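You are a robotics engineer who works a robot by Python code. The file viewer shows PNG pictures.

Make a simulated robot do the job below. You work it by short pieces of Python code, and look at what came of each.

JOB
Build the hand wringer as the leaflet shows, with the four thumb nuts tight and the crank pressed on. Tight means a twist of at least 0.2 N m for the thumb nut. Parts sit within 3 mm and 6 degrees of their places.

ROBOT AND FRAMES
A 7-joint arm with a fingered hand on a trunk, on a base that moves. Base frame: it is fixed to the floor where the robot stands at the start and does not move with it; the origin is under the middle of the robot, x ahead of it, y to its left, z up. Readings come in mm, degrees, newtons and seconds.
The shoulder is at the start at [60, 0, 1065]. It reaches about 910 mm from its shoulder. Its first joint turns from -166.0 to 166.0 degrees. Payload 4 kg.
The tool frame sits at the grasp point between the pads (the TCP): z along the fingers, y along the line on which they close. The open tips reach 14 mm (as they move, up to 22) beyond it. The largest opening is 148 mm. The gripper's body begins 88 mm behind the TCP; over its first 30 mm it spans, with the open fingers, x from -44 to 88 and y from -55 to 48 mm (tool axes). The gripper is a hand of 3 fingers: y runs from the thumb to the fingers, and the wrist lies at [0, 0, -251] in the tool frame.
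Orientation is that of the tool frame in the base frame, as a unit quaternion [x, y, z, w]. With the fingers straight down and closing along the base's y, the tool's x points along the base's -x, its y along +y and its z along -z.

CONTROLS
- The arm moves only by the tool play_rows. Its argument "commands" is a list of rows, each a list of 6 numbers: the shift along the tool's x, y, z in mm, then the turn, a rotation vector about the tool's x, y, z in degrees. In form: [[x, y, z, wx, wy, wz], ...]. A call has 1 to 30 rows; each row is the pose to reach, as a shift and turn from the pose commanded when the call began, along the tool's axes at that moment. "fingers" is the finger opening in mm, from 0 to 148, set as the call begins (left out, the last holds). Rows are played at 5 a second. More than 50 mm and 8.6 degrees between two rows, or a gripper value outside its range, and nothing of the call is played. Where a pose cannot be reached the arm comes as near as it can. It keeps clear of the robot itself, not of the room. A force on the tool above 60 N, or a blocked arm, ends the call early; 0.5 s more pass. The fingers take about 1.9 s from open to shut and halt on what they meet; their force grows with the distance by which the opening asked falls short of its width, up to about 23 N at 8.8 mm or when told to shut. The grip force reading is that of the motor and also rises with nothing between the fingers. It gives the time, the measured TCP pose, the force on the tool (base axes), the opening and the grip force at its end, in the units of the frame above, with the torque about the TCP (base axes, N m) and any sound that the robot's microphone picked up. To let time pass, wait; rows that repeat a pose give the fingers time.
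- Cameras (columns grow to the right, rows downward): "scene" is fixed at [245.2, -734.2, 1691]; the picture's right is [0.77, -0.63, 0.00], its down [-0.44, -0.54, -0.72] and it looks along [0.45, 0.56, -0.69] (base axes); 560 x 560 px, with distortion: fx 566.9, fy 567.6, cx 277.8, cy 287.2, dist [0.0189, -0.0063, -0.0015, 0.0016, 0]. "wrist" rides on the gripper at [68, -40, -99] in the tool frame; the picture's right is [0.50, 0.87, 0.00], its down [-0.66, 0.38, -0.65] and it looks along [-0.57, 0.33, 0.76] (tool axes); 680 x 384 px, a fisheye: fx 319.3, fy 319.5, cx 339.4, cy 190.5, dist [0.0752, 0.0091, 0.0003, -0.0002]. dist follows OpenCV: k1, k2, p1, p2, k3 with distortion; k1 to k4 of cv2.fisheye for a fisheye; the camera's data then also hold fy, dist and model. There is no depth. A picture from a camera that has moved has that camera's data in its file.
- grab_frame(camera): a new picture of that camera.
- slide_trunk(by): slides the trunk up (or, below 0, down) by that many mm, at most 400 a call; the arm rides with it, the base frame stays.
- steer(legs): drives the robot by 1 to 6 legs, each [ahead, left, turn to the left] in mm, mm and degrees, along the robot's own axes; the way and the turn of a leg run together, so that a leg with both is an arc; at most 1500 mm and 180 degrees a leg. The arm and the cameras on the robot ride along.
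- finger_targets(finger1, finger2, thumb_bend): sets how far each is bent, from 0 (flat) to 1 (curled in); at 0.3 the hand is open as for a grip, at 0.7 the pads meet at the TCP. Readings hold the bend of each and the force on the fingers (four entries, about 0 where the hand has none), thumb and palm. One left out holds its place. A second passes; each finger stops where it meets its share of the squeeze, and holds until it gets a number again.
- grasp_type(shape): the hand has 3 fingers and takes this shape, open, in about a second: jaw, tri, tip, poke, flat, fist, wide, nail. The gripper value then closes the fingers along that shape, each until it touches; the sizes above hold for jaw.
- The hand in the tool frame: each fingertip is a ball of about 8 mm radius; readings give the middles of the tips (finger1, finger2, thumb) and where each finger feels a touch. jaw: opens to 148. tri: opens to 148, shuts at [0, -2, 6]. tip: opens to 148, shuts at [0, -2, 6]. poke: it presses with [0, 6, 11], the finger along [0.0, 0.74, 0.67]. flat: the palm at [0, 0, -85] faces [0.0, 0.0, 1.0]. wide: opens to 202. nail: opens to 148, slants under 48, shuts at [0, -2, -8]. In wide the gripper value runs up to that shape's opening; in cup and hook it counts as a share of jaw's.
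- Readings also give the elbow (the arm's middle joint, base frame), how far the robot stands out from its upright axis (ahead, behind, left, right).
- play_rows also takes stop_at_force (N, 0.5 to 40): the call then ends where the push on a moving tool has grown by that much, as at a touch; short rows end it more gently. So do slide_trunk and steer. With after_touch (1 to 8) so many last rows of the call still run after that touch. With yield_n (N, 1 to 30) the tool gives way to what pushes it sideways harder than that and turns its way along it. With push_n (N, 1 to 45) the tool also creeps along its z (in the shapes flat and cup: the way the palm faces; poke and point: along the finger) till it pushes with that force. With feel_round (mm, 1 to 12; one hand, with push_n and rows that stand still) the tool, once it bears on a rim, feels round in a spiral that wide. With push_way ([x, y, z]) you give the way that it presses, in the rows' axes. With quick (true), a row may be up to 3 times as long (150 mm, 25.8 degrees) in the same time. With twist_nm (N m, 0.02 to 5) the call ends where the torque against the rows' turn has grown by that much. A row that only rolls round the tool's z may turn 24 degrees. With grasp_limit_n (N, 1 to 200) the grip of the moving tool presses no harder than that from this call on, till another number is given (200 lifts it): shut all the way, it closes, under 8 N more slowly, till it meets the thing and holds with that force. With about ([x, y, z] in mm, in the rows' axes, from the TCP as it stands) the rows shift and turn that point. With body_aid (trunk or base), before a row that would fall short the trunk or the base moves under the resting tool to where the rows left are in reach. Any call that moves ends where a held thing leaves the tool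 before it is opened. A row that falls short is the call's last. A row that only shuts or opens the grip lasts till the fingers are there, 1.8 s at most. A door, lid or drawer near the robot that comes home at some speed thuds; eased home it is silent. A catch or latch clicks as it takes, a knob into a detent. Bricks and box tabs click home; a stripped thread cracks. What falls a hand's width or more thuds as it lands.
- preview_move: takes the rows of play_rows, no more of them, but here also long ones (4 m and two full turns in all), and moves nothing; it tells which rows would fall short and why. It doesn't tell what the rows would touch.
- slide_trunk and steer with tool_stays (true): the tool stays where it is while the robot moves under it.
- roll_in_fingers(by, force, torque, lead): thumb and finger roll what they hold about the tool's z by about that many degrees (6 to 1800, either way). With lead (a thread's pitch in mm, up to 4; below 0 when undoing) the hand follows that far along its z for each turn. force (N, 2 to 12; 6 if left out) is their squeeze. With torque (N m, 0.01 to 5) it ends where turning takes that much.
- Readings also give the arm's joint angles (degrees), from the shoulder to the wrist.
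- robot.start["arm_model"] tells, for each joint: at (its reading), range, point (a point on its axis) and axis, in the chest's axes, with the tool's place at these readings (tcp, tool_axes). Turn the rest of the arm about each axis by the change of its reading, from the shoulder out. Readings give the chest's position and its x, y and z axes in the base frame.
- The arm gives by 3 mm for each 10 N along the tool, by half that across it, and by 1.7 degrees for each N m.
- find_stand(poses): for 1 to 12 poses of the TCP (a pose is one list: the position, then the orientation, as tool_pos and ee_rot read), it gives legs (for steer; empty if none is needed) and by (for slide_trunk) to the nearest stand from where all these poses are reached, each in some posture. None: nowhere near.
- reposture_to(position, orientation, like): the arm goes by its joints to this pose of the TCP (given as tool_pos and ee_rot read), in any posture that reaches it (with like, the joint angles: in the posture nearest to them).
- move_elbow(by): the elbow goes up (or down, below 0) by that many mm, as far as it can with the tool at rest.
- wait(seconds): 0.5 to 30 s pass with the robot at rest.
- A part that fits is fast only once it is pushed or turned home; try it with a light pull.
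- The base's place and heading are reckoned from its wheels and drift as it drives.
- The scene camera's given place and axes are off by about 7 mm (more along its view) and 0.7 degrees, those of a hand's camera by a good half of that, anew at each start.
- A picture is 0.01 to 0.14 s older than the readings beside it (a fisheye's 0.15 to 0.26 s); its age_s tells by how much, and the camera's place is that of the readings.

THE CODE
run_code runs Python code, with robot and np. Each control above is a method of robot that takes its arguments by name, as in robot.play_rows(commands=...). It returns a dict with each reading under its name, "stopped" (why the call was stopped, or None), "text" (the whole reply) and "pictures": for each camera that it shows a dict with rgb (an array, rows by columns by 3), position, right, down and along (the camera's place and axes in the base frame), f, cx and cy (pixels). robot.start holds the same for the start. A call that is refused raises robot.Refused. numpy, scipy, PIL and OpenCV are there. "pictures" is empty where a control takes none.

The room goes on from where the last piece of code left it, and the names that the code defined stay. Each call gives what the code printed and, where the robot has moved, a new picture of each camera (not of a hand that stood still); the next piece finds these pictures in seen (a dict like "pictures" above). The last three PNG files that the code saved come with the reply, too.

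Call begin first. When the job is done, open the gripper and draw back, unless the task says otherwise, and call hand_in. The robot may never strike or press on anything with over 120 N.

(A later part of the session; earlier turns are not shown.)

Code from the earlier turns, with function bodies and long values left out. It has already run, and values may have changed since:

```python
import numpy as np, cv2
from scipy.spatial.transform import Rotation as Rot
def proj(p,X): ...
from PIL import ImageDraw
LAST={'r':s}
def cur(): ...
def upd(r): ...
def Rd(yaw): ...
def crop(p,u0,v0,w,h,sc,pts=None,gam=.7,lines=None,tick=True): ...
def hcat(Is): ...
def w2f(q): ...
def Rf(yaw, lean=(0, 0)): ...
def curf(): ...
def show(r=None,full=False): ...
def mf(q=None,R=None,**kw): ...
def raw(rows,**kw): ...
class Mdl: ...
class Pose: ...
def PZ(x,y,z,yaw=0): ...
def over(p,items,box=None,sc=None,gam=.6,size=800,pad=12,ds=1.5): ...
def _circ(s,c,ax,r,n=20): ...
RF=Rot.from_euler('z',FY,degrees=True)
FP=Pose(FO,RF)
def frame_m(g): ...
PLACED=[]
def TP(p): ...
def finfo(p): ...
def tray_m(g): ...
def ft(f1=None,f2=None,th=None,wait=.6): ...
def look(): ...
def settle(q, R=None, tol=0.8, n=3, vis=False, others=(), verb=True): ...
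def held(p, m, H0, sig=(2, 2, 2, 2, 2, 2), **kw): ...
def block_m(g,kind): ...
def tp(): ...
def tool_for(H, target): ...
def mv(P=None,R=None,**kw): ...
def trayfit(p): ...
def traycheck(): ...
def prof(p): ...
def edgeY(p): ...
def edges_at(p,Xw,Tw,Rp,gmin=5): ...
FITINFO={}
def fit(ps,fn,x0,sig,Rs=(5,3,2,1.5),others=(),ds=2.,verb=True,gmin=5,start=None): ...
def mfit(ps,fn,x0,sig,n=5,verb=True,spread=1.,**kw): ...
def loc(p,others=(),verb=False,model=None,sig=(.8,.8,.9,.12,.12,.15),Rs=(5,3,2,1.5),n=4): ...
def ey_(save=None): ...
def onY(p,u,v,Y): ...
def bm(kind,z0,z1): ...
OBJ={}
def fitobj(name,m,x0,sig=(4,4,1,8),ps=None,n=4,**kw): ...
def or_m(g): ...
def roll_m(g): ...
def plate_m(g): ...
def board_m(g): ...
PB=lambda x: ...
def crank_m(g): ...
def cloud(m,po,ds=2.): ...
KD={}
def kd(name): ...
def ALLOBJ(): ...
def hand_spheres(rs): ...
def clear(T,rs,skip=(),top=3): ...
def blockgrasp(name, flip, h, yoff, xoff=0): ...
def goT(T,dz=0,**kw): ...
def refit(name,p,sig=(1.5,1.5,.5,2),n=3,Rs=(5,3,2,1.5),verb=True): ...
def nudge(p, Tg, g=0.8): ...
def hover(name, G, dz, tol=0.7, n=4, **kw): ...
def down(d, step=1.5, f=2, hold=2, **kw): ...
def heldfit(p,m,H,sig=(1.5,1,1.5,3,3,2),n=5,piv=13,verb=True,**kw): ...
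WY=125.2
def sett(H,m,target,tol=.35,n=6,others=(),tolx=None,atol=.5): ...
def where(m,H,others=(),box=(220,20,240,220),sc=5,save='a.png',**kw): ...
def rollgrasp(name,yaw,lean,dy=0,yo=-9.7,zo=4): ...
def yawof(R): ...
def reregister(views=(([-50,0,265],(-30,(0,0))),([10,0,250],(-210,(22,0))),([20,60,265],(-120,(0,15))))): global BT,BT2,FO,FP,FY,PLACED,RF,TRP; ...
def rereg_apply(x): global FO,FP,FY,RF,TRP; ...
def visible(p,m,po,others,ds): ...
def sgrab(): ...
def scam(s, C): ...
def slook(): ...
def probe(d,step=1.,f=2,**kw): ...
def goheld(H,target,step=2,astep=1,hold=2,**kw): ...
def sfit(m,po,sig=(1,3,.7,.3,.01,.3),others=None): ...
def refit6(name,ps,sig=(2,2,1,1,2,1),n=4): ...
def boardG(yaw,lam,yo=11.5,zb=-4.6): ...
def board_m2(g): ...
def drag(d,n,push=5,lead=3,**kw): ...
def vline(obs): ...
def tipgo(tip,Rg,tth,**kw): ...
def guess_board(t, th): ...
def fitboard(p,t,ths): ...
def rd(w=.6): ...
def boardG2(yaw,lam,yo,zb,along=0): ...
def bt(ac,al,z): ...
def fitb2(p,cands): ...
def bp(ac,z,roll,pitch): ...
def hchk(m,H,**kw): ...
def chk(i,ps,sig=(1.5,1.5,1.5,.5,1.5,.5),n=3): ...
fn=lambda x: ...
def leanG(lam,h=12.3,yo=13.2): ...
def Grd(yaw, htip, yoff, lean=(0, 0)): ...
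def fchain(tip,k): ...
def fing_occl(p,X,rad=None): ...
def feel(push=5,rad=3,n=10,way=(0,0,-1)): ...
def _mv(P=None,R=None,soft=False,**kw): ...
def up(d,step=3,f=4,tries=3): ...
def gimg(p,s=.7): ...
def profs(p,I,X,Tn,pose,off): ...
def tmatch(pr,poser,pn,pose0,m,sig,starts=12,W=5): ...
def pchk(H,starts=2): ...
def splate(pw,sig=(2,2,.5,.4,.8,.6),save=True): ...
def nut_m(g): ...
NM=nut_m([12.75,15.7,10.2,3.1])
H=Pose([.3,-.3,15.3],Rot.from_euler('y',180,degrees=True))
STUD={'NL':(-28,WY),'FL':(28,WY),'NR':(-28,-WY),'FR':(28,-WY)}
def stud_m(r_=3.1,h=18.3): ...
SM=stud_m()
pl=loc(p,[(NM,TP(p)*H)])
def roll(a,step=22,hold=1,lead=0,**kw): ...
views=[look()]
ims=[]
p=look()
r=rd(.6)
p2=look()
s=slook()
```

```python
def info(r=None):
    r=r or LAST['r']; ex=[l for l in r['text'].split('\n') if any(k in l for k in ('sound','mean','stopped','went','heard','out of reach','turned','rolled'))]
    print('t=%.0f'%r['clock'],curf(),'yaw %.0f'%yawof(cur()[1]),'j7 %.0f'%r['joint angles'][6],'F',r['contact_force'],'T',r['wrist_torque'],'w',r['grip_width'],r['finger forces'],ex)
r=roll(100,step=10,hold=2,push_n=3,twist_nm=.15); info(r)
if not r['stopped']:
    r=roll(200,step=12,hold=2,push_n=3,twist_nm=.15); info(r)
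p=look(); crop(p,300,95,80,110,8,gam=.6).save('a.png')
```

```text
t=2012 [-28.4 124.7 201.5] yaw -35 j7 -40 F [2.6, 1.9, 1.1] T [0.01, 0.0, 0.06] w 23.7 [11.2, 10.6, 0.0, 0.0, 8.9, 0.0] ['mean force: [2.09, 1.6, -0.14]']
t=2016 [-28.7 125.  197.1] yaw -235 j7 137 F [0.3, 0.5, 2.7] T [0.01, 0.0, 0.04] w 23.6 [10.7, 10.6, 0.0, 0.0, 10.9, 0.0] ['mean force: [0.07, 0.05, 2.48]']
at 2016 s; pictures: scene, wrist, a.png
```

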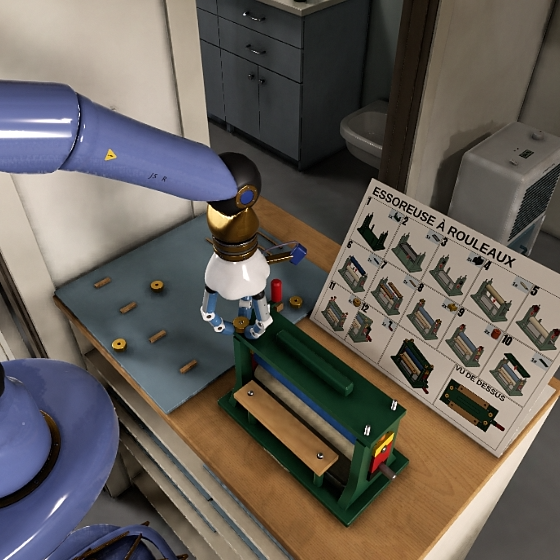

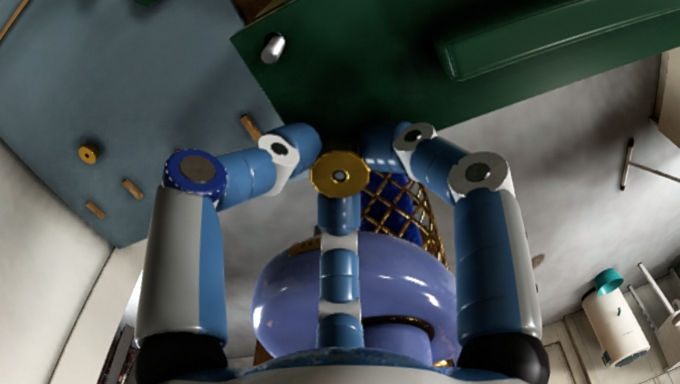

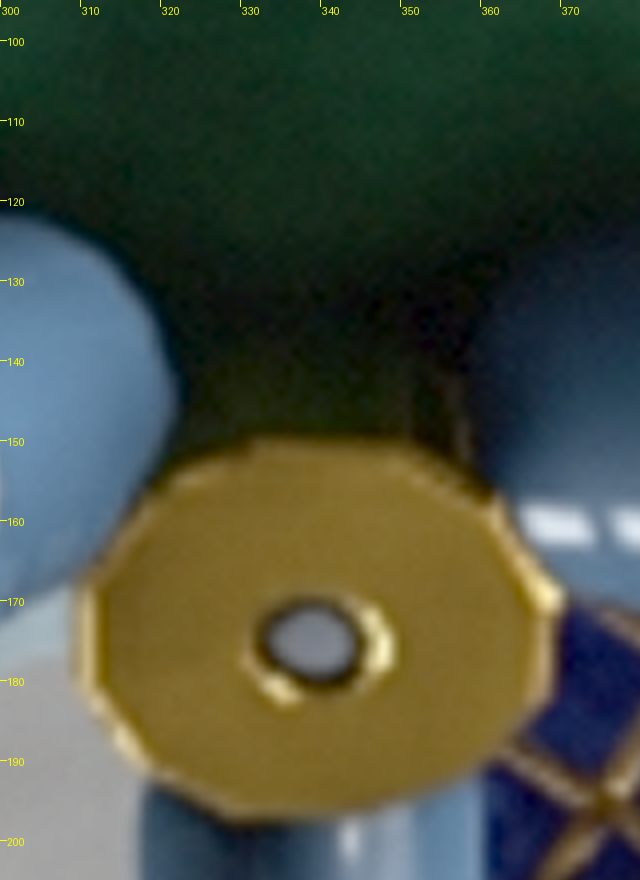

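```python
def tq(n=4):
    T=[];F=[]
    for i in range(n):
        r=upd(robot.wait(seconds=.5)); T.append(r['wrist_torque']); F.append(r['contact_force'])
    T=np.mean(T,0); print('torque',np.round(T,3).tolist(),'F',np.round(np.mean(F,0),1).tolist(),r['finger forces']); return T[2]
def nutfit(save='a.png',H0=None):
    p=look(); Hn=heldfit(p,NM,H0 or Pose([0,0,15.5],Rot.from_euler('y',180,degrees=True)),sig=(.5,.5,1.5,.7,.7,.01),piv=11,verb=False); print('nut in tool',Hn,'%.2f'%FITINFO['score'],'frame',(FP.inv()*TP(p)*Hn).P)
    if save: over(p,[(NM,TP(p)*Hn)],box=(295,120,90,90),sc=8,gam=.55,ds=1).save(save)
    return p,Hn
tq()
r=raw([[0]*6]*3,fingers=33); info(r)
r=raw([[0,0,-.5,0,0,0],[0,0,-1,0,0,0],[0,0,-1,0,0,0]]); info(r)
pa,Hn=nutfit(None)
r=roll(-300,hold=2); info(r)
pb,Hn=nutfit()
```

```text
torque [0.025, -0.002, 0.028] F [1.1, 0.4, 2.9] [10.7, 10.5, 0.0, 0.1, 10.4, 0.1]
t=2020 [-29.4 123.8 196.3] yaw -235 j7 136 F [-0.3, -0.3, -0.4] T [0.03, 0.0, -0.02] w 34.1 [0.0, 0.1, 0.0, 0.0, 0.1, 0.0] ['mean force: [0.02, 0.23, 1.08]']
t=2020 [-29.3 123.5 197.3] yaw -235 j7 136 F [0.1, -0.1, 0.6] T [-0.02, 0.0, 0.01] w 34.2 [0.0, 0.0, 0.1, 0.0, 0.0, 0.1] []
nut in tool ([0.0, -0.6, 14.1] | [179.51, 0.76, 180.0]) 0.60 frame [-28.7 124.2 182.9]
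t=2024 [-29.8 123.5 197.6] yaw 65 j7 -129 F [0.8, -1.0, -0.2] T [0.0, 0.0, 0.02] w 34.3 [0.1, 0.0, 0.0, 0.1, 0.0, 0.1] ['mean force: [0.26, -0.07, 0.03]']
nut in tool ([-0.1, -0.3, 14.3] | [-179.92, 0.6, -180.0]) 0.70 frame [-28.9 124.4 182.7]
at 2024 s; pictures: scene, wrist, a.png
```

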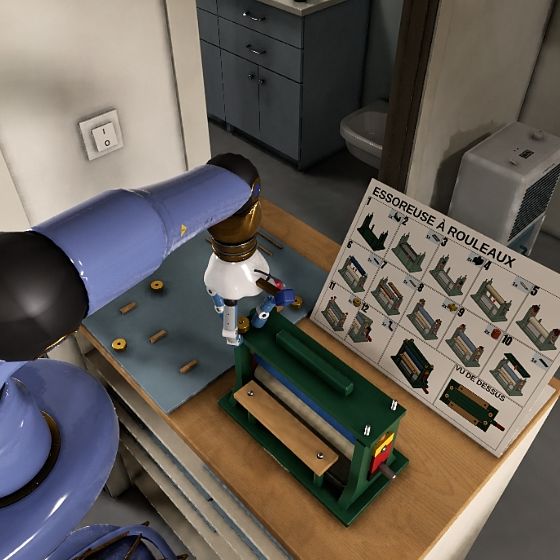

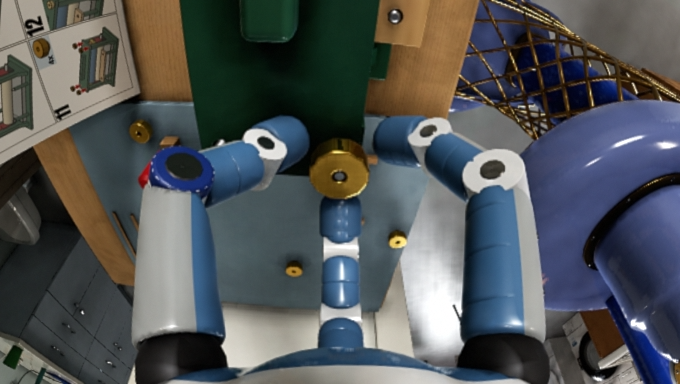

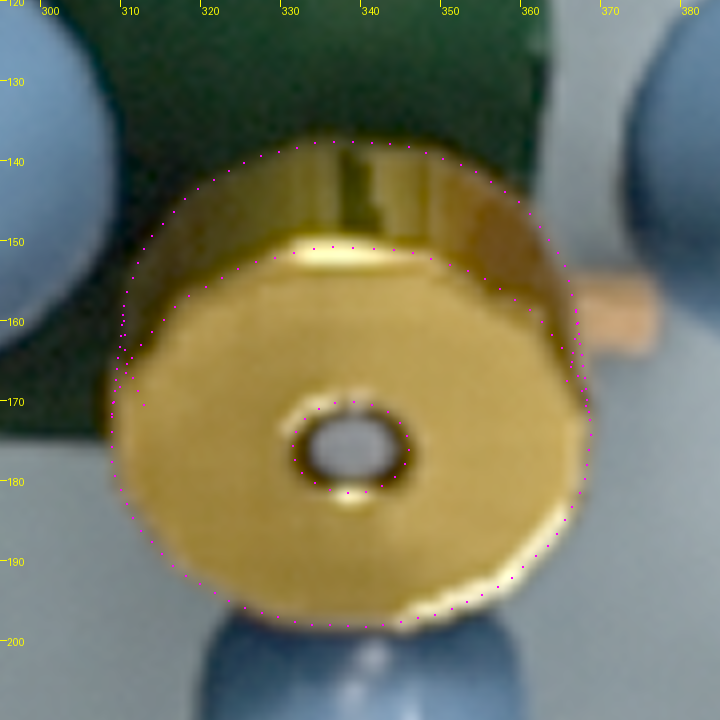

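```python
def stroke(a=300,tw=.12,step=12,lim=12):
    r=raw([[0]*6]*4,fingers=0,grasp_limit_n=lim)
    r=roll(a,step=step,hold=2,twist_nm=tw); info(r); return r
def back(a=None,j7=-125):
    r=raw([[0]*6]*3,fingers=33)
    a=a or (yawof(cur()[1])-YAW0[0])
    if abs(a)>1: r=roll(a,hold=2)
    if r['stopped'] or 'out of reach' in r['text']: info(r); raise RuntimeError('back')
    return r
YAW0=[65]
r=stroke()
t=tq(2)
if not r['stopped']:
    back(); pb,Hn=nutfit()
    r=stroke(); t=tq(2)
pb,Hn=nutfit()
```

```text
t=2031 [-29.4 123.6 197.2] yaw -235 j7 136 F [2.3, 0.9, -0.4] T [-0.03, 0.0, 0.04] w 21.4 [9.3, 9.9, 0.0, 0.0, 10.8, 0.0] ['mean force: [2.19, 0.39, -0.06]']
torque [-0.025, -0.015, 0.025] F [2.5, 1.2, 0.2] [9.5, 10.0, 0.0, 0.0, 10.9, 0.0]
nut in tool ([-0.0, -0.3, 14.6] | [179.78, 0.1, 180.0]) 0.62 frame [-29.1 123.2 183.5]
t=2045 [-29.3 123.4 197. ] yaw -235 j7 135 F [1.9, -0.3, 0.2] T [0.0, -0.02, -0.01] w 20.8 [8.2, 7.3, 0.1, 0.0, 8.0, 0.0] ['mean force: [1.25, -0.49, 0.14]']
torque [0.005, -0.02, 0.015] F [1.4, -2.1, -0.1] [8.1, 7.6, 0.0, 0.1, 7.6, 0.0]
nut in tool ([0.1, 0.4, 16.5] | [-179.92, 0.33, -180.0]) 0.59 frame [-29.  123.  181.1]
at 2046 s; pictures: scene, wrist, a.png
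```

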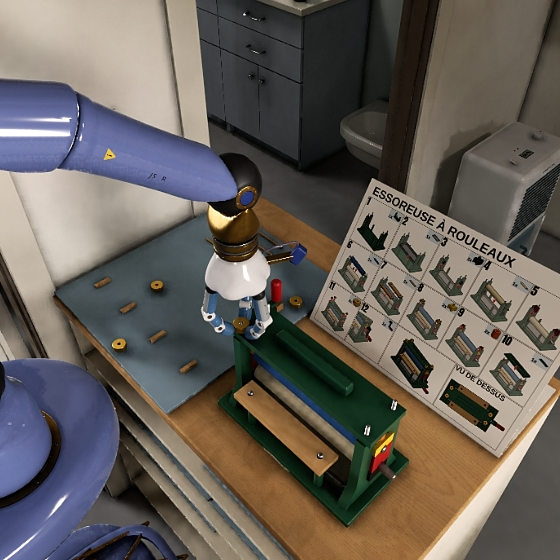

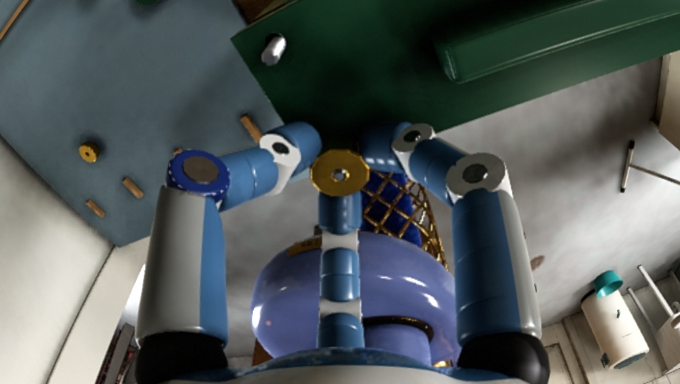

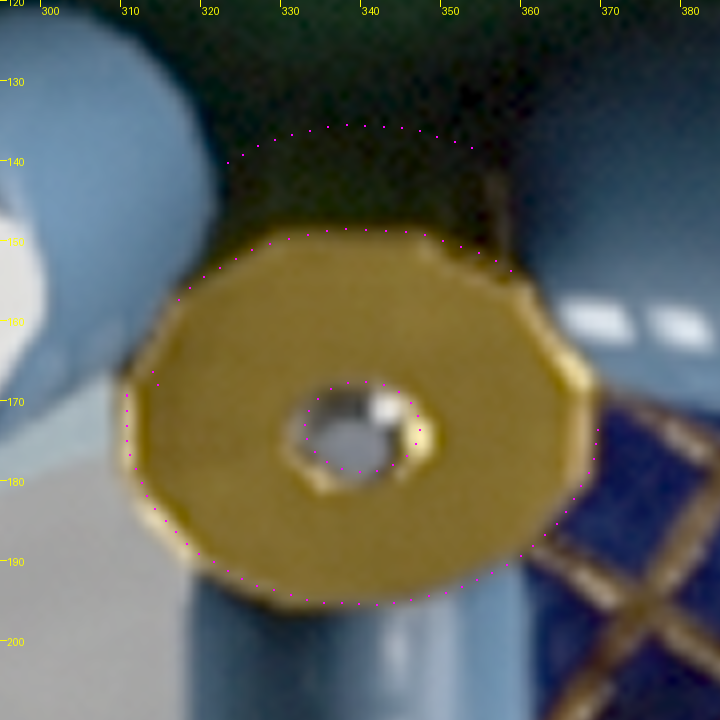

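```python
back()
r=stroke(a=220,step=8,tw=.1); t=tq(2)
if not r['stopped']:
    r=roll(80,step=6,hold=2,twist_nm=.1); info(r); t=tq(2)
pb,Hn=nutfit()
```

```text
t=2058 [-28.9 125.1 199.1] yaw -155 j7 58 F [1.5, 1.4, 0.5] T [0.04, -0.03, 0.06] w 19.3 [8.0, 6.5, 0.1, 0.1, 8.1, 0.0] ['mean force: [1.44, 1.62, 0.35]']
torque [0.01, -0.015, 0.02] F [1.2, 1.8, 0.2] [8.1, 6.3, 0.1, 0.0, 8.2, 0.0]
t=2062 [-29.2 124.6 198.9] yaw -235 j7 136 F [1.1, 1.2, -0.3] T [0.02, -0.05, 0.05] w 20.4 [7.2, 6.7, 0.0, 0.0, 8.6, 0.1] ['mean force: [0.87, 0.74, 0.09]']
torque [0.03, -0.045, 0.035] F [1.8, 0.8, 0.3] [10.5, 10.1, 0.1, 0.0, 12.0, 0.0]
nut in tool ([0.1, 0.2, 17.7] | [179.71, -0.04, -180.0]) 0.59 frame [-28.7 123.9 180.4]
at 2064 s; pictures: scene, wrist, a.png
```

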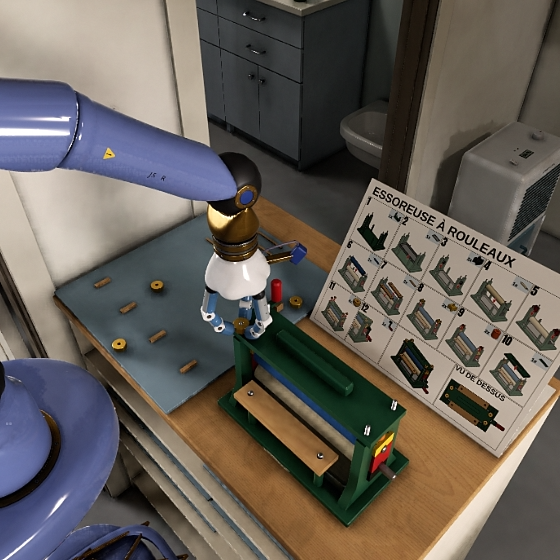

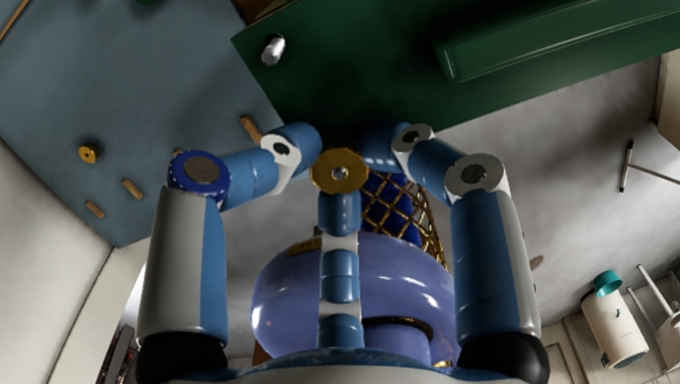

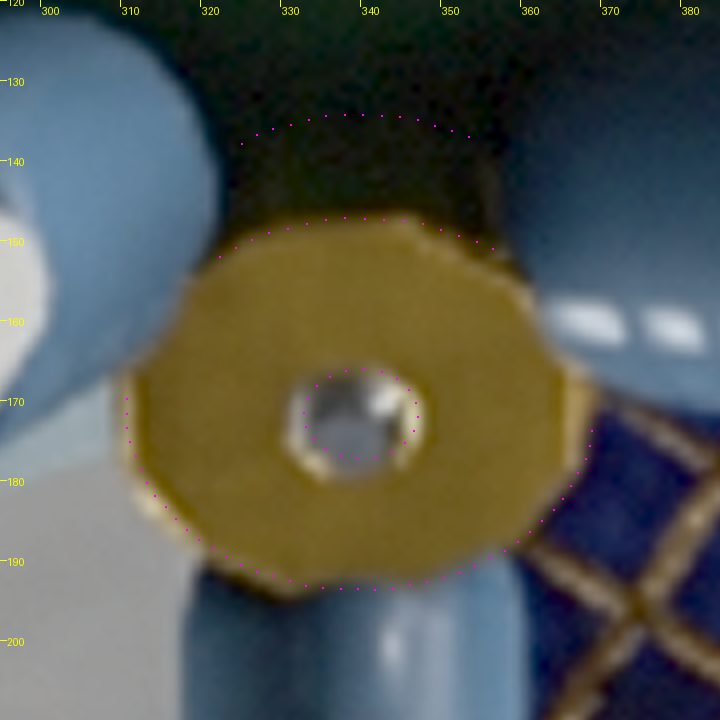

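```python
back(); r=down(1,step=.5,f=None)
r=stroke(a=160,step=6,tw=.1); t=tq(2)
if not r['stopped']:
    r=roll(140,step=6,hold=2,twist_nm=.1); info(r); t=tq(2)
pb,Hn=nutfit()
```

```text
t=2069 f [-29.1 123.2 199.2] yaw 64.8 z [-0.003, -0.006] F [ 0.2 -0.3 -0.6] T [0.02, 0.01, -0.01] w 34.3 gf 0.0 j7 -131.2   ['mean force: [0.09, 0.08, -0.19]', "joints allow a turn about the tool's z of: [340.0, -60.0]"]
t=2075 [-30.2 125.1 196.7] yaw -24 j7 -61 F [-0.4, -0.4, 0.8] T [-0.03, 0.03, 0.06] w 22.7 [10.5, 11.5, 0.1, 0.0, 11.1, 0.0] ['stopped in row 16: the torque grew by the amount asked; the commanded pose is now the measured one']
torque [-0.005, 0.015, 0.1] F [-0.2, 0.0, 0.2] [10.6, 11.6, 0.1, 0.1, 11.0, 0.0]
nut in tool ([-0.1, -0.5, 16.2] | [179.83, -0.12, -180.0]) 0.68 frame [-29.6 124.6 180.8]
at 2076 s; pictures: scene, wrist, a.png
```

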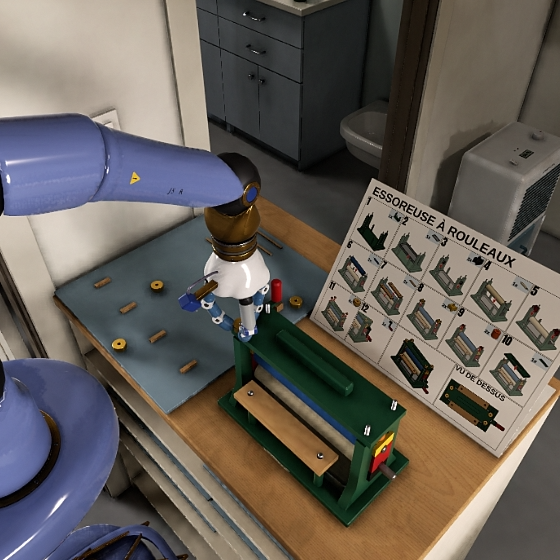

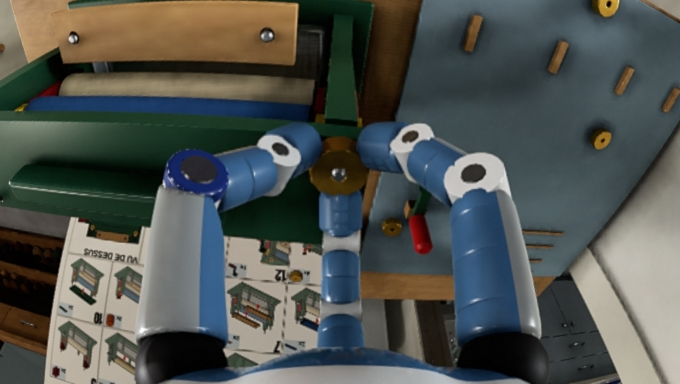

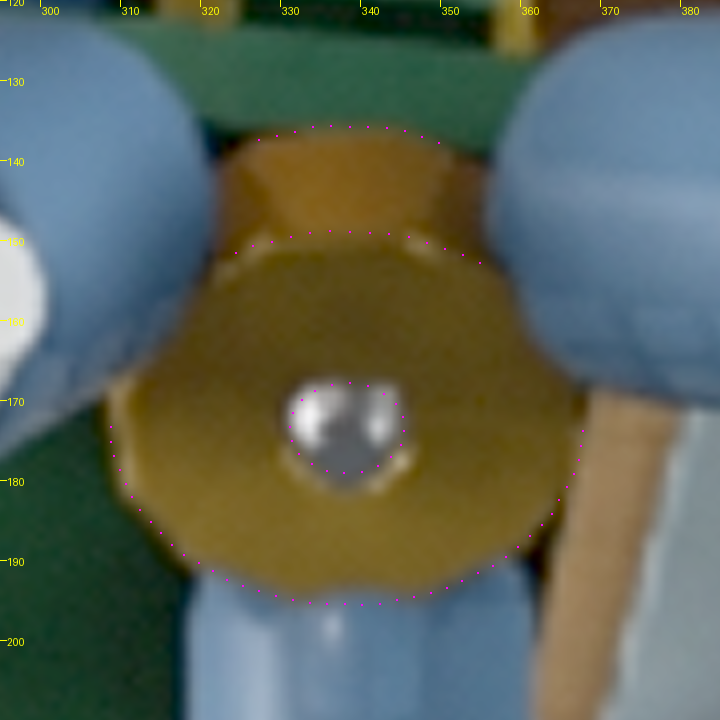

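```python
r=raw([[0]*6]*4,fingers=0,grasp_limit_n=20); t=tq(3)
for i in range(16):
    r=roll(4,step=2,hold=1); 
    snd=[l for l in r['text'].split('\n') if 'sound' in l or 'hear' in l]
    print(i,'yaw %.1f'%yawof(cur()[1]),r['wrist_torque'][2],r['stopped'],snd,end=' '); t=tq(3)
    if t>=.27 or r['stopped'] or snd: break
pb,Hn=nutfit()
```

```text
torque [0.017, 0.017, 0.087] F [-1.3, 0.2, 0.1] [17.7, 17.3, 0.0, 0.0, 17.9, 0.0]
0 yaw -27.7 0.13 None [] torque [0.03, 0.007, 0.143] F [-2.1, 1.4, 0.6] [19.4, 17.4, 0.0, 0.0, 18.1, 0.1]
1 yaw -31.7 0.14 None [] torque [0.023, -0.003, 0.153] F [-2.5, 1.3, 1.3] [19.6, 17.3, 0.0, 0.1, 18.5, 0.0]
2 yaw -35.7 0.14 None [] torque [0.023, 0.003, 0.163] F [-1.7, 1.1, 0.7] [18.4, 18.6, 0.0, 0.0, 18.1, 0.0]
3 yaw -39.3 0.15 None [] torque [0.02, 0.003, 0.17] F [-1.5, 0.7, 1.2] [19.0, 18.2, 0.0, 0.0, 18.2, 0.0]
4 yaw -43.9 0.14 None [] torque [0.03, -0.0, 0.173] F [-2.1, 1.4, 2.7] [20.4, 18.9, 0.1, 0.0, 19.1, 0.1]
5 yaw -47.7 0.15 None [] torque [0.01, 0.02, 0.203] F [-2.2, 1.8, 0.6] [19.9, 19.2, 0.0, 0.0, 19.3, 0.0]
6 yaw -51.8 0.21 None [] torque [0.013, -0.003, 0.183] F [-0.4, 0.4, 0.8] [19.3, 19.8, 0.1, 0.0, 19.6, 0.1]
7 yaw -55.7 0.22 None [] torque [-0.017, 0.013, 0.22] F [-0.1, -0.2, 0.7] [19.1, 19.8, 0.0, 0.0, 20.0, 0.0]
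8 yaw -59.4 0.23 None [] torque [-0.027, 0.02, 0.207] F [-0.6, -0.2, 1.3] [19.2, 20.1, 0.0, 0.0, 20.2, 0.0]
9 yaw -63.7 0.22 None [] torque [0.007, -0.01, 0.237] F [0.2, 0.3, 0.9] [19.7, 20.0, 0.1, 0.1, 19.6, 0.0]
10 yaw -67.3 0.24 None [] torque [-0.017, 0.003, 0.217] F [-0.1, -0.5, 0.4] [19.2, 20.2, 0.0, 0.0, 20.2, 0.0]
11 yaw -71.5 0.25 None [] torque [0.01, -0.007, 0.25] F [0.4, -0.2, -0.1] [18.9, 20.2, 0.0, 0.0, 20.0, 0.0]
12 yaw -75.8 0.15 None [] torque [-0.003, -0.043, 0.197] F [-0.4, 4.2, 1.2] [17.3, 21.1, 0.0, 0.0, 17.1, 0.0]
13 yaw -79.4 0.27 None [] torque [0.013, -0.03, 0.287] F [1.3, 6.1, 0.6] [17.0, 22.6, 0.0, 0.0, 16.3, 0.0]
nut in tool ([-0.8, -0.7, 14.7] | [179.88, 0.34, 180.0]) 0.65 frame [-29.  126.8 182.4]
at 2111 s; pictures: scene, wrist, a.png
```

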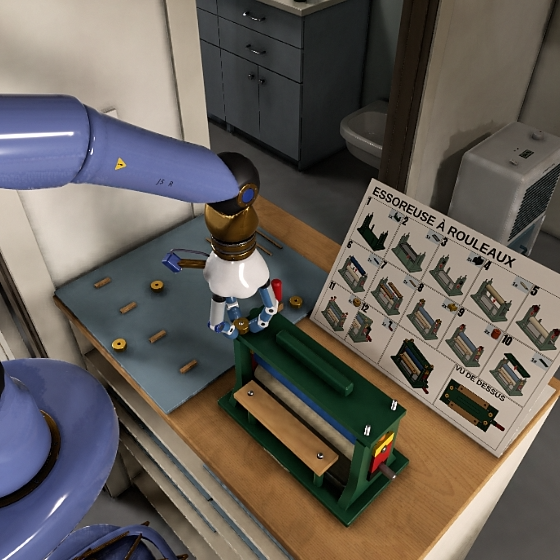

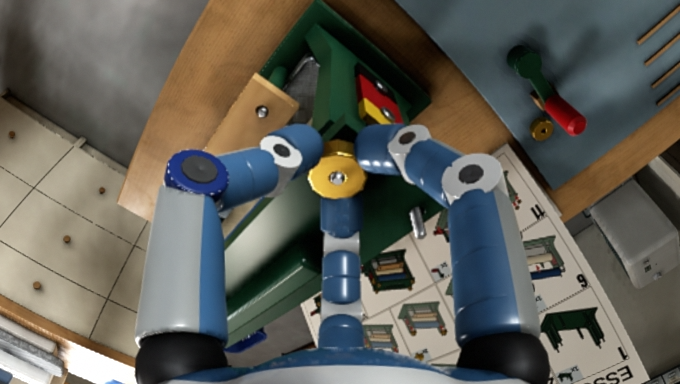

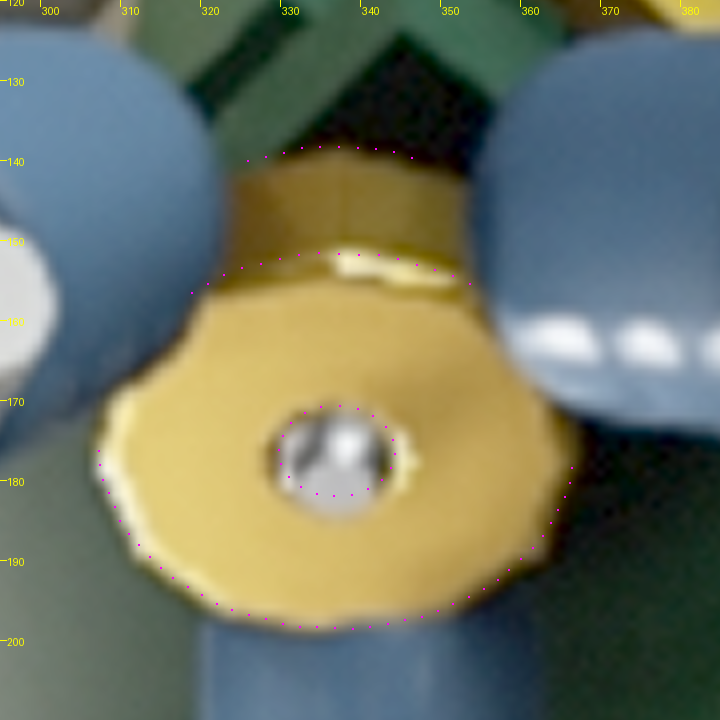

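```python
def centre(zt=16.0,tol=.5,n=3):
    for i in range(n):
        p,Hn=nutfit(None); d=Hn.P-[0,-.1,zt]; d[:2]=Hn([[0,0,11]])[0][:2]-[0,-.1]
        if np.abs(d[:2]).max()<tol and abs(d[2])<.9: break
        raw([np.r_[d*.8*k/3,0,0,0] for k in (1,2,3,3)])
def tighten(goal=.305,maxn=14,d=4):
    for i in range(maxn):
        r=roll(d,step=2,hold=1)
        snd=[l for l in r['text'].split('\n') if 'sound' in l or 'hear' in l]
        print(i,'yaw %.1f'%yawof(cur()[1]),r['wrist_torque'][2],r['stopped'] or '',snd or '',end=' '); t=tq(4)
        if t>=goal or r['stopped'] or snd: break
    return t
r=raw([[0]*6]*3,fingers=33); t0=tq(6)
centre()
r=raw([[0]*6]*5,fingers=0,grasp_limit_n=20); tq(2)
t=tighten()
pb,Hn=nutfit()
```

```text
torque [0.002, 0.0, 0.008] F [-0.5, -0.0, 0.1] [0.1, 0.0, 0.1, 0.0, 0.0, 0.0]
nut in tool ([-1.8, -1.0, 14.3] | [179.24, -0.06, -180.0]) 0.64 frame [-29.8 126.3 182.4]
nut in tool ([1.2, 0.6, 16.2] | [179.32, -0.64, -180.0]) 0.65 frame [-28.6 124.9 182.5]
nut in tool ([1.0, 0.3, 16.7] | [179.21, -0.77, -179.99]) 0.67 frame [-28.3 125.2 181. ]
torque [-0.035, 0.01, -0.065] F [-0.1, 0.2, -0.2] [17.1, 17.4, 0.1, 0.1, 18.2, 0.0]
0 yaw -83.8 -0.04   torque [-0.025, -0.005, -0.038] F [1.3, -1.9, 0.3] [17.3, 18.2, 0.0, 0.0, 16.8, 0.1]
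1 yaw -87.8 0.0   torque [-0.048, -0.005, 0.057] F [0.8, -1.3, 0.0] [16.2, 17.4, 0.0, 0.1, 16.9, 0.0]
2 yaw -91.6 0.09   torque [-0.012, 0.02, 0.128] F [0.1, -0.4, 0.2] [16.3, 17.2, 0.0, 0.0, 17.5, 0.0]
3 yaw -95.6 0.18   torque [-0.02, 0.015, 0.198] F [-0.7, -0.9, 0.2] [17.1, 17.5, 0.1, 0.0, 17.5, 0.0]
4 yaw -99.3 0.22   torque [-0.01, 0.01, 0.255] F [-0.4, -0.6, -0.1] [17.6, 18.9, 0.1, 0.0, 18.3, 0.1]
5 yaw -103.6 0.31   torque [-0.03, 0.0, 0.255] F [0.3, -3.9, 0.3] [15.9, 20.2, 0.0, 0.0, 18.1, 0.0]
6 yaw -107.4 0.26   torque [-0.027, -0.007, 0.28] F [0.3, -3.8, 0.1] [15.8, 20.0, 0.0, 0.0, 18.3, 0.0]
7 yaw -111.6 0.27   torque [-0.025, 0.017, 0.305] F [0.0, -4.0, 0.1] [16.3, 19.7, 0.1, 0.1, 18.7, 0.0]
nut in tool ([0.1, -0.1, 16.5] | [-179.83, 0.26, -180.0]) 0.68 frame [-28.  125.5 181.6]
at 2144 s; pictures: scene, wrist, a.png
```

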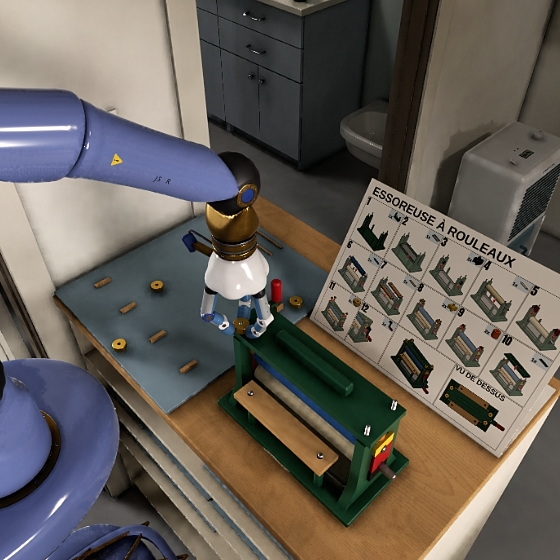

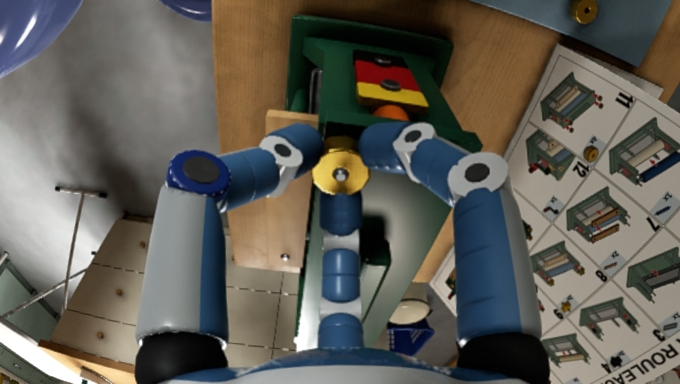

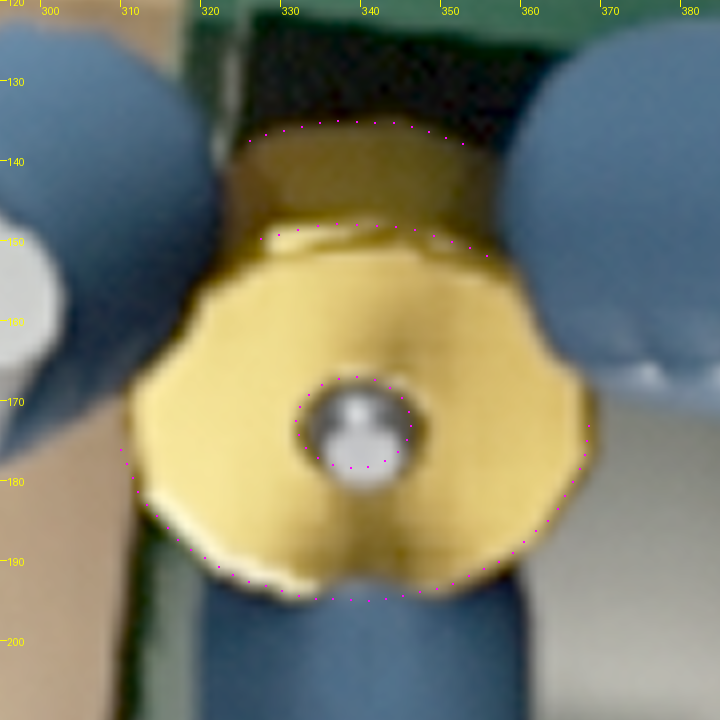

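```python
r=raw([[0]*6]*4,fingers=36); info(r)
r=up(55)
PLACED.append((NM,FP*PZ(-28,WY,180.7)))
def picknut(name,yaw,op=40,via=None):
    G=Pose([0,0,15.6],Rd(yaw)); T=OBJ[name][1]*G
    print(clear(T,((op+16)/2,)*3,skip=(name,)))
    q=w2f(T.P); c=curf()
    mf([q[0],q[1],max(c[2],120)],T.R,step=25,fingers=op,quiet=True)
    mf([q[0],q[1],q[2]+45],step=12,quiet=True)
    p=look(); po=refit(name,p,sig=(3,3,.5,.01),n=6,verb=False); OBJ[name]=(NM,po); print(FP.inv()*po,'%.2f'%FITINFO['score']); assert FITINFO['score']>.5
    p,po,e=hover(name,G,20,sig=(2,2,.5,.01),tol=.5); OBJ[name]=(NM,po)
    return p,po
def gripnut(name):
    r=down(16,step=1.5,f=1.5); assert not r['stopped']
    p=look(); po=refit(name,p,sig=(1.5,1.5,.7,.01),verb=False); Hh=TP(p).inv()*po; print('in tool',Hh)
    r=raw([[Hh.P[0]*k/3*.8,Hh.P[1]*k/3*.8,0,0,0,0] for k in (1,2,3,3)],fingers=31)
    r=down(max(curf()[2]-23.2,.1),step=.5,f=1.5)
    r=raw([[0]*6]*5,fingers=0,grasp_limit_n=12); r=rd(.5)
    r=up(20,step=2)
    p=look(); H=heldfit(p,NM,Pose([0,0,15.5],Rot.from_euler('y',180,degrees=True)),sig=(1,1,1,1.5,1.5,.01),piv=11,verb=False); print(H,FITINFO['score'], np.round(H.inv()(np.array(LAST['r']['fingertips'])),1).tolist())
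    over(p,[(NM,TP(p)*H)],box=(280,110,120,120),sc=7,gam=.5,ds=1).save('a.png'); del OBJ[name]; KD.clear(); return H
r=mf([-60,250,255],step=20)
p,po=picknut('nut3',-60)
over(p,[(NM,po)],box=(280,80,120,120),sc=7,gam=.5,ds=1).save('a.png')
```

```text
t=2147 [-27.6 125.9 196.6] yaw -112 j7 18 F [0.5, -0.4, 0.4] T [-0.02, -0.05, -0.02] w 37.0 [0.0, 0.1, 0.0, 0.0, 0.0, 0.0] ['mean force: [0.05, -0.76, -0.3]']
t=2151 f [-28.5 124.8 252.5] yaw -112.1 z [-0.003, -0.007] F [ 0.3 -0.1  0.4] T [-0.02, -0.01, 0.01] w 37.0 gf 0.0 j7 13.0   ['mean force: [-0.11, -0.15, 0.05]', "joints allow a turn about the tool's z of: [160.0, -240.0]"]
t=2153 f [-61.3 250.1 256.6] yaw -112.1 z [-0.002, -0.008] F [0.  0.5 0. ] T [0.02, -0.03, 0.0] w 37.0 gf 0.0 j7 24.1   ["joints allow a turn about the tool's z of: [210.0, -190.0]"]
[(18.8, 'fix', 'f3.2'), (inf, 'crank', 'f1.0'), (inf, 'frame', 'f1.0')]
([11.3, 452.1, 8.0] | [0.0, 0.0, -0.01]) 0.66
hover 3 err [ 0.3  0.  -0.7] [-0.2  0.3  0.1] thing ([10.7, 451.9, 8.0] | [0.0, 0.0, -0.01]) score 0.60
at 2166 s; pictures: scene, wrist, a.png
```

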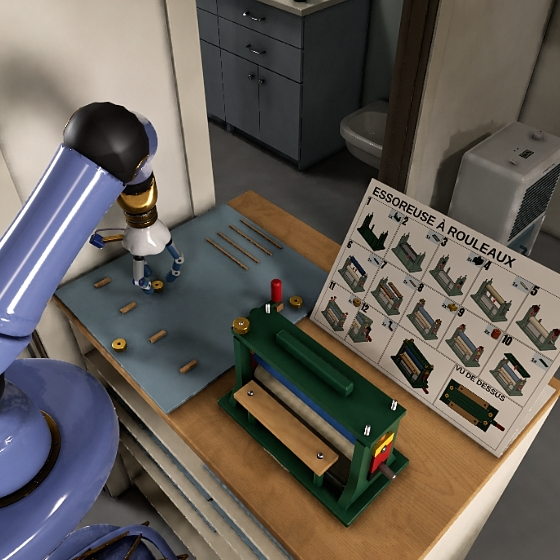

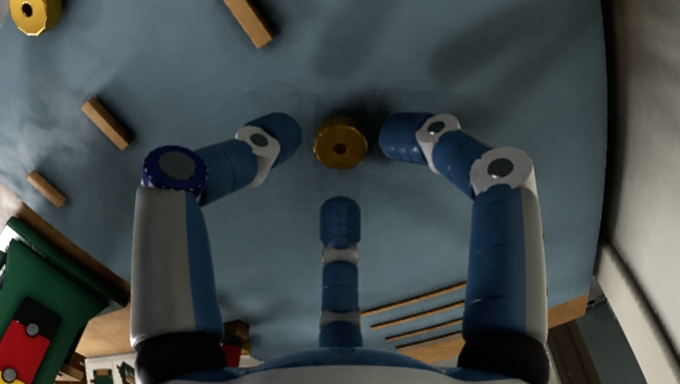

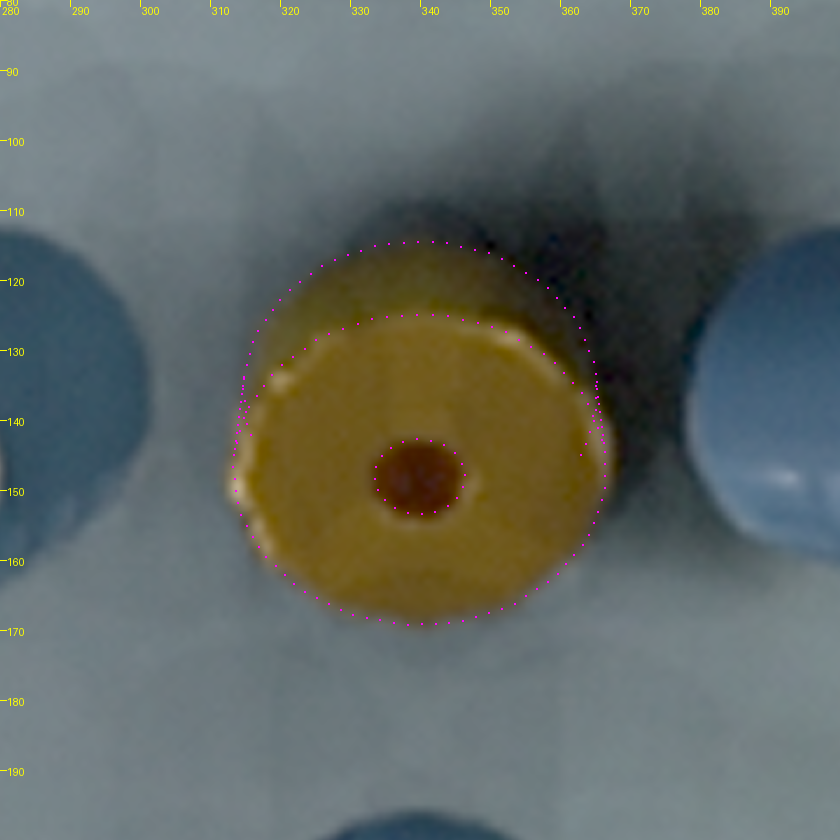

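```python
H=gripnut('nut3')
def tostud(k,yaw):
    x,y=STUD[k]; c=curf()
    mf([c[0],c[1],150],step=15,quiet=True)
    mf([min(c[0],60),max(230,min(c[1],280)),262],step=20,quiet=True)
    mf([x,y,262],Rf(yaw),step=20,quiet=True)
    mf([x,y,234],step=4,hold=2,stop_at_force=3)
    print(LAST['r']['joint angles'],w2f(LAST['r']['elbow']))
def studview(p=None):
    p=p or look(); I=crop(p,315,100,50,50,10,gam=.6); d=ImageDraw.Draw(I); u=proj(p,TP(p)([[0,0,curf()[2]-198.6]]))[0]; X_,Y_=(u[0]-315)*10,(u[1]-100)*10
    d.ellipse([X_-45,Y_-38,X_+45,Y_+38],outline=(255,0,255)); d.line([X_-5,Y_,X_+5,Y_],fill=(255,0,255)); d.line([X_,Y_-5,X_,Y_+5],fill=(255,0,255)); print('axis pixel',u); return I
tostud('FR',-70)
I1=studview(); r=roll(-85,hold=2); info(r); I2=studview(); hcat([I1,I2]).save('b.png')
```

```text
t=2169 f [ 11.  451.5  28.5] yaw -59.9 z [0.0, -0.007] F [ 0.1  0.8 -0.2] T [0.01, -0.02, -0.01] w 41.0 gf 0.1 j7 35.6   ['mean force: [-0.03, -0.26, -0.17]', "joints allow a turn about the tool's z of: [220.0, -220.0]"]
in tool ([0.2, 1.0, 19.8] | [-179.56, -0.04, 120.08])
t=2173 f [ 10.6 452.4  23.2] yaw -59.9 z [0.0, -0.007] F [-0.4 -0.5  1.1] T [0.03, 0.0, -0.02] w 31.1 gf 0.1 j7 35.7 | stop: stopped in row 12: the force on the tool changed by as much as was asked; the commanded pose now lies on the row's line, as far along as the tool got ['mean force: [0.13, 0.46, 0.86]', 'touch: [[19.8, 11.4, 14.8], -, -]', "joints allow a turn about the tool's z of: [220.0, -220.0]", "stopped in row 12: the force on the tool changed by as much as was asked; the commanded pose now lies on the row's line, as far along as the tool got"]
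tip [ -4.2 443.1  17.7] [-0.5, -17.5, 5.3] ['mean force: [-0.36, 0.04, -0.02]'] [10.0, 10.2, 0.0, 0.1, 10.1, 0.0] [[11.6, 6.3, 6.0], [-11.1, 7.3, 4.8], [-1.5, -12.9, 6.4]]
t=2178 f [ 11.4 451.6  41. ] yaw -59.9 z [0.0, -0.007] F [0.3 0.6 0. ] T [-0.01, -0.02, 0.0] w 22.1 gf 12.3 j7 34.4   ['mean force: [-0.28, -0.04, -0.03]', 'touch: [[12.6, 6.2, 5.4], [-10.4, 7.8, 5.6], [-1.3, -13.1, 6.0]]', "joints allow a turn about the tool's z of: [220.0, -220.0]"]
([0.3, 0.1, 15.4] | [179.98, -1.21, -180.0]) 0.7491052595498573 [[-16.4, 9.1, 9.9], [16.6, 8.7, 10.8], [0.6, -17.6, 10.1]]
t=2190 f [  30.2 -125.7  233.8] yaw -70.1 z [-0.003, -0.0] F [ 0.3 -0.  -1.3] T [0.02, -0.01, -0.02] w 22.9 gf 12.1 j7 -39.8   ['mean force: [0.14, -0.08, -0.5]', 'touch: [[11.1, 6.3, 5.6], [-10.9, 7.8, 4.9], [-0.5, -11.9, 5.3]]', "joints allow a turn about the tool's z of: [230.0, -140.0]"]
[64.1, 44.4, 50.9, 70.1, -33.5, 80.1, -39.8] [-267.7    5.4  509.3]
axis pixel [339.4 132.3]
t=2192 [  27.6 -125.7  232.7] yaw 15 j7 -118 F [0.8, -0.4, -0.3] T [0.02, 0.02, 0.02] w 22.9 [11.0, 10.7, 0.1, 0.0, 10.8, 0.0] ['mean force: [-0.2, 0.45, -0.02]']
axis pixel [339.4 133.4]
at 2192 s; pictures: scene, wrist, a.png, b.png
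```

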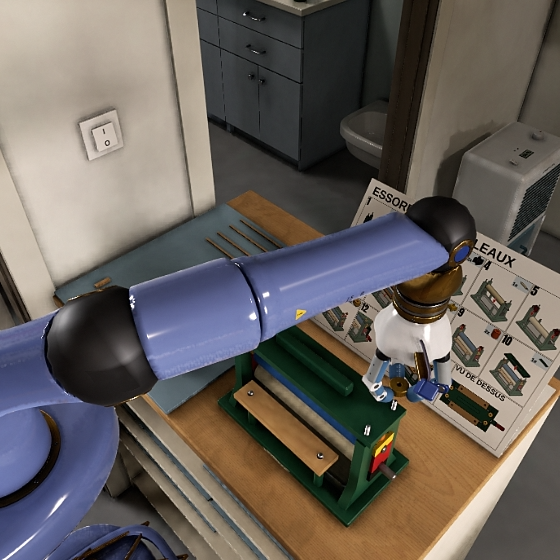

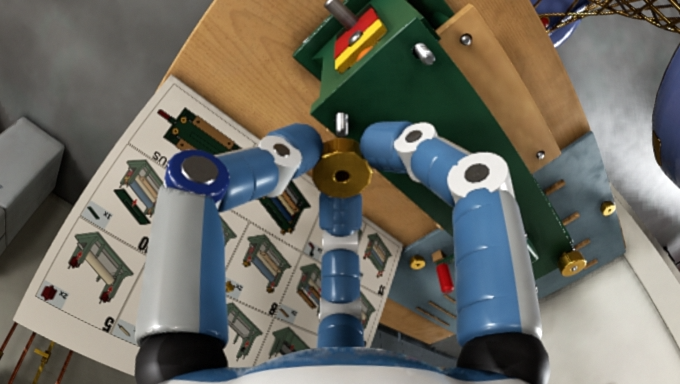

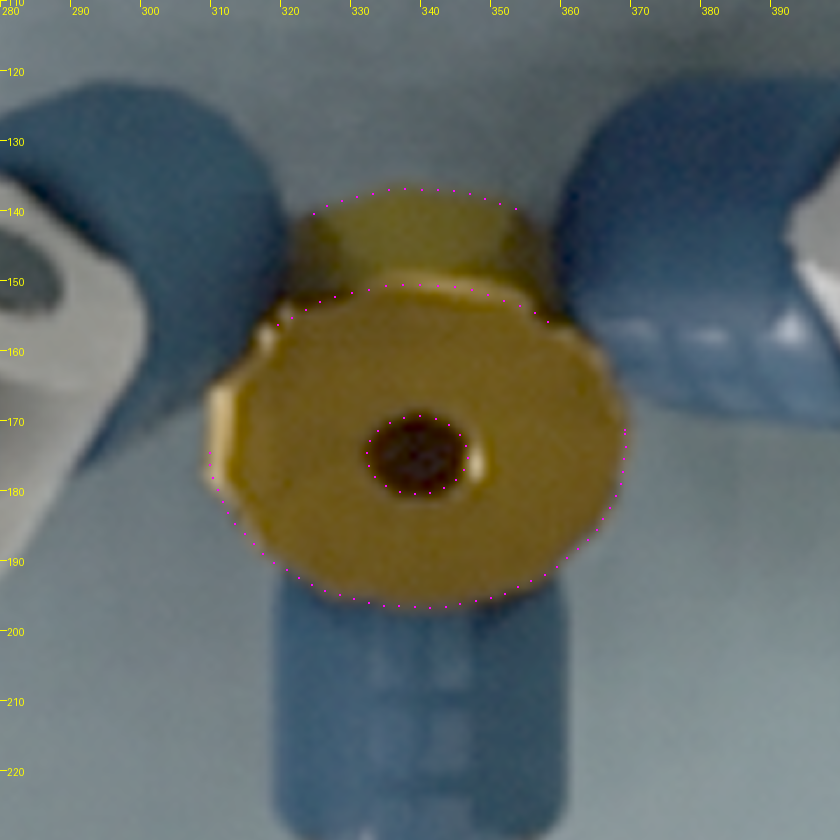

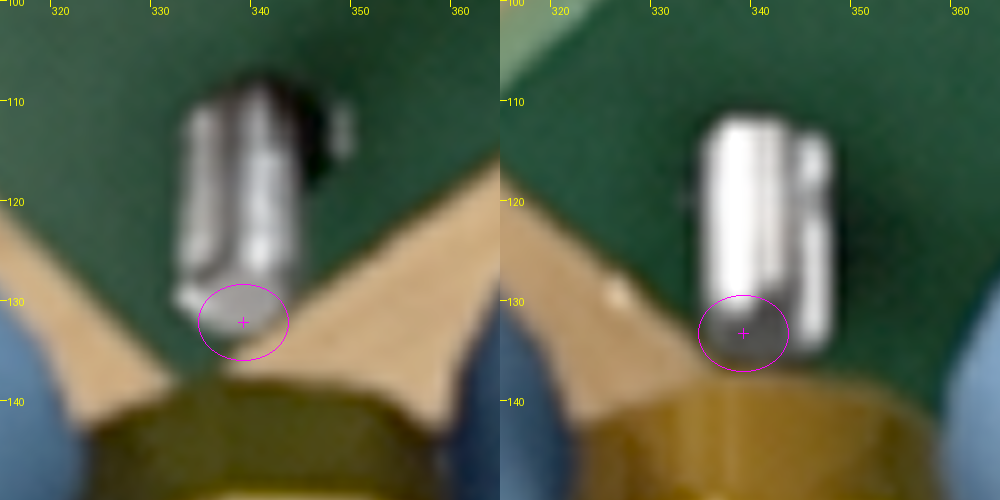

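```python
r=down(14,step=1.2,f=2.5); assert not r['stopped']
r=down(22,step=.8,f=2.5)
r=rd(.5)
p,Hn=nutfit()
```

```text
t=2195 f [  29.6 -126.4  219.8] yaw 14.7 z [-0.002, -0.0] F [ 0.7  0.2 -0.6] T [-0.02, 0.0, 0.04] w 22.1 gf 11.6 j7 -117.4   ['mean force: [0.13, -0.28, -0.35]', 'touch: [[10.8, 5.7, 5.6], [-11.4, 7.2, 5.0], [-1.6, -12.5, 5.1]]', "joints allow a turn about the tool's z of: [320.0, -60.0]"]
t=2197 f [  29.4 -126.1  213.8] yaw 14.7 z [-0.002, -0.0] F [ 0.1 -0.1  2.2] T [0.01, 0.02, 0.02] w 22.2 gf 12.1 j7 -117.2 | stop: stopped in row 10: the force on the tool changed by as much as was asked; the commanded pose now lies on the row's line, as far along as the tool got ['touch: [[10.7, 6.6, 4.8], [-10.7, 6.9, 5.7], [-0.1, -13.0, 5.1]]', "joints allow a turn about the tool's z of: [320.0, -60.0]", "stopped in row 10: the force on the tool changed by as much as was asked; the commanded pose now lies on the row's line, as far along as the tool got"]
tip [  34.  -144.1  208.5] [0.2, -18.6, 5.3] ['mean force: [-0.01, 0.15, 1.24]'] [11.3, 10.6, 0.0, 0.1, 10.6, 0.1] [[10.1, 6.9, 5.1], [-11.6, 7.0, 3.9], [-0.8, -13.5, 5.3]]
nut in tool ([0.2, 0.5, 15.1] | [-179.82, 0.17, -180.0]) 0.70 frame [  29.9 -125.1  198.7]
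at 2198 s; pictures: scene, wrist, a.png
```

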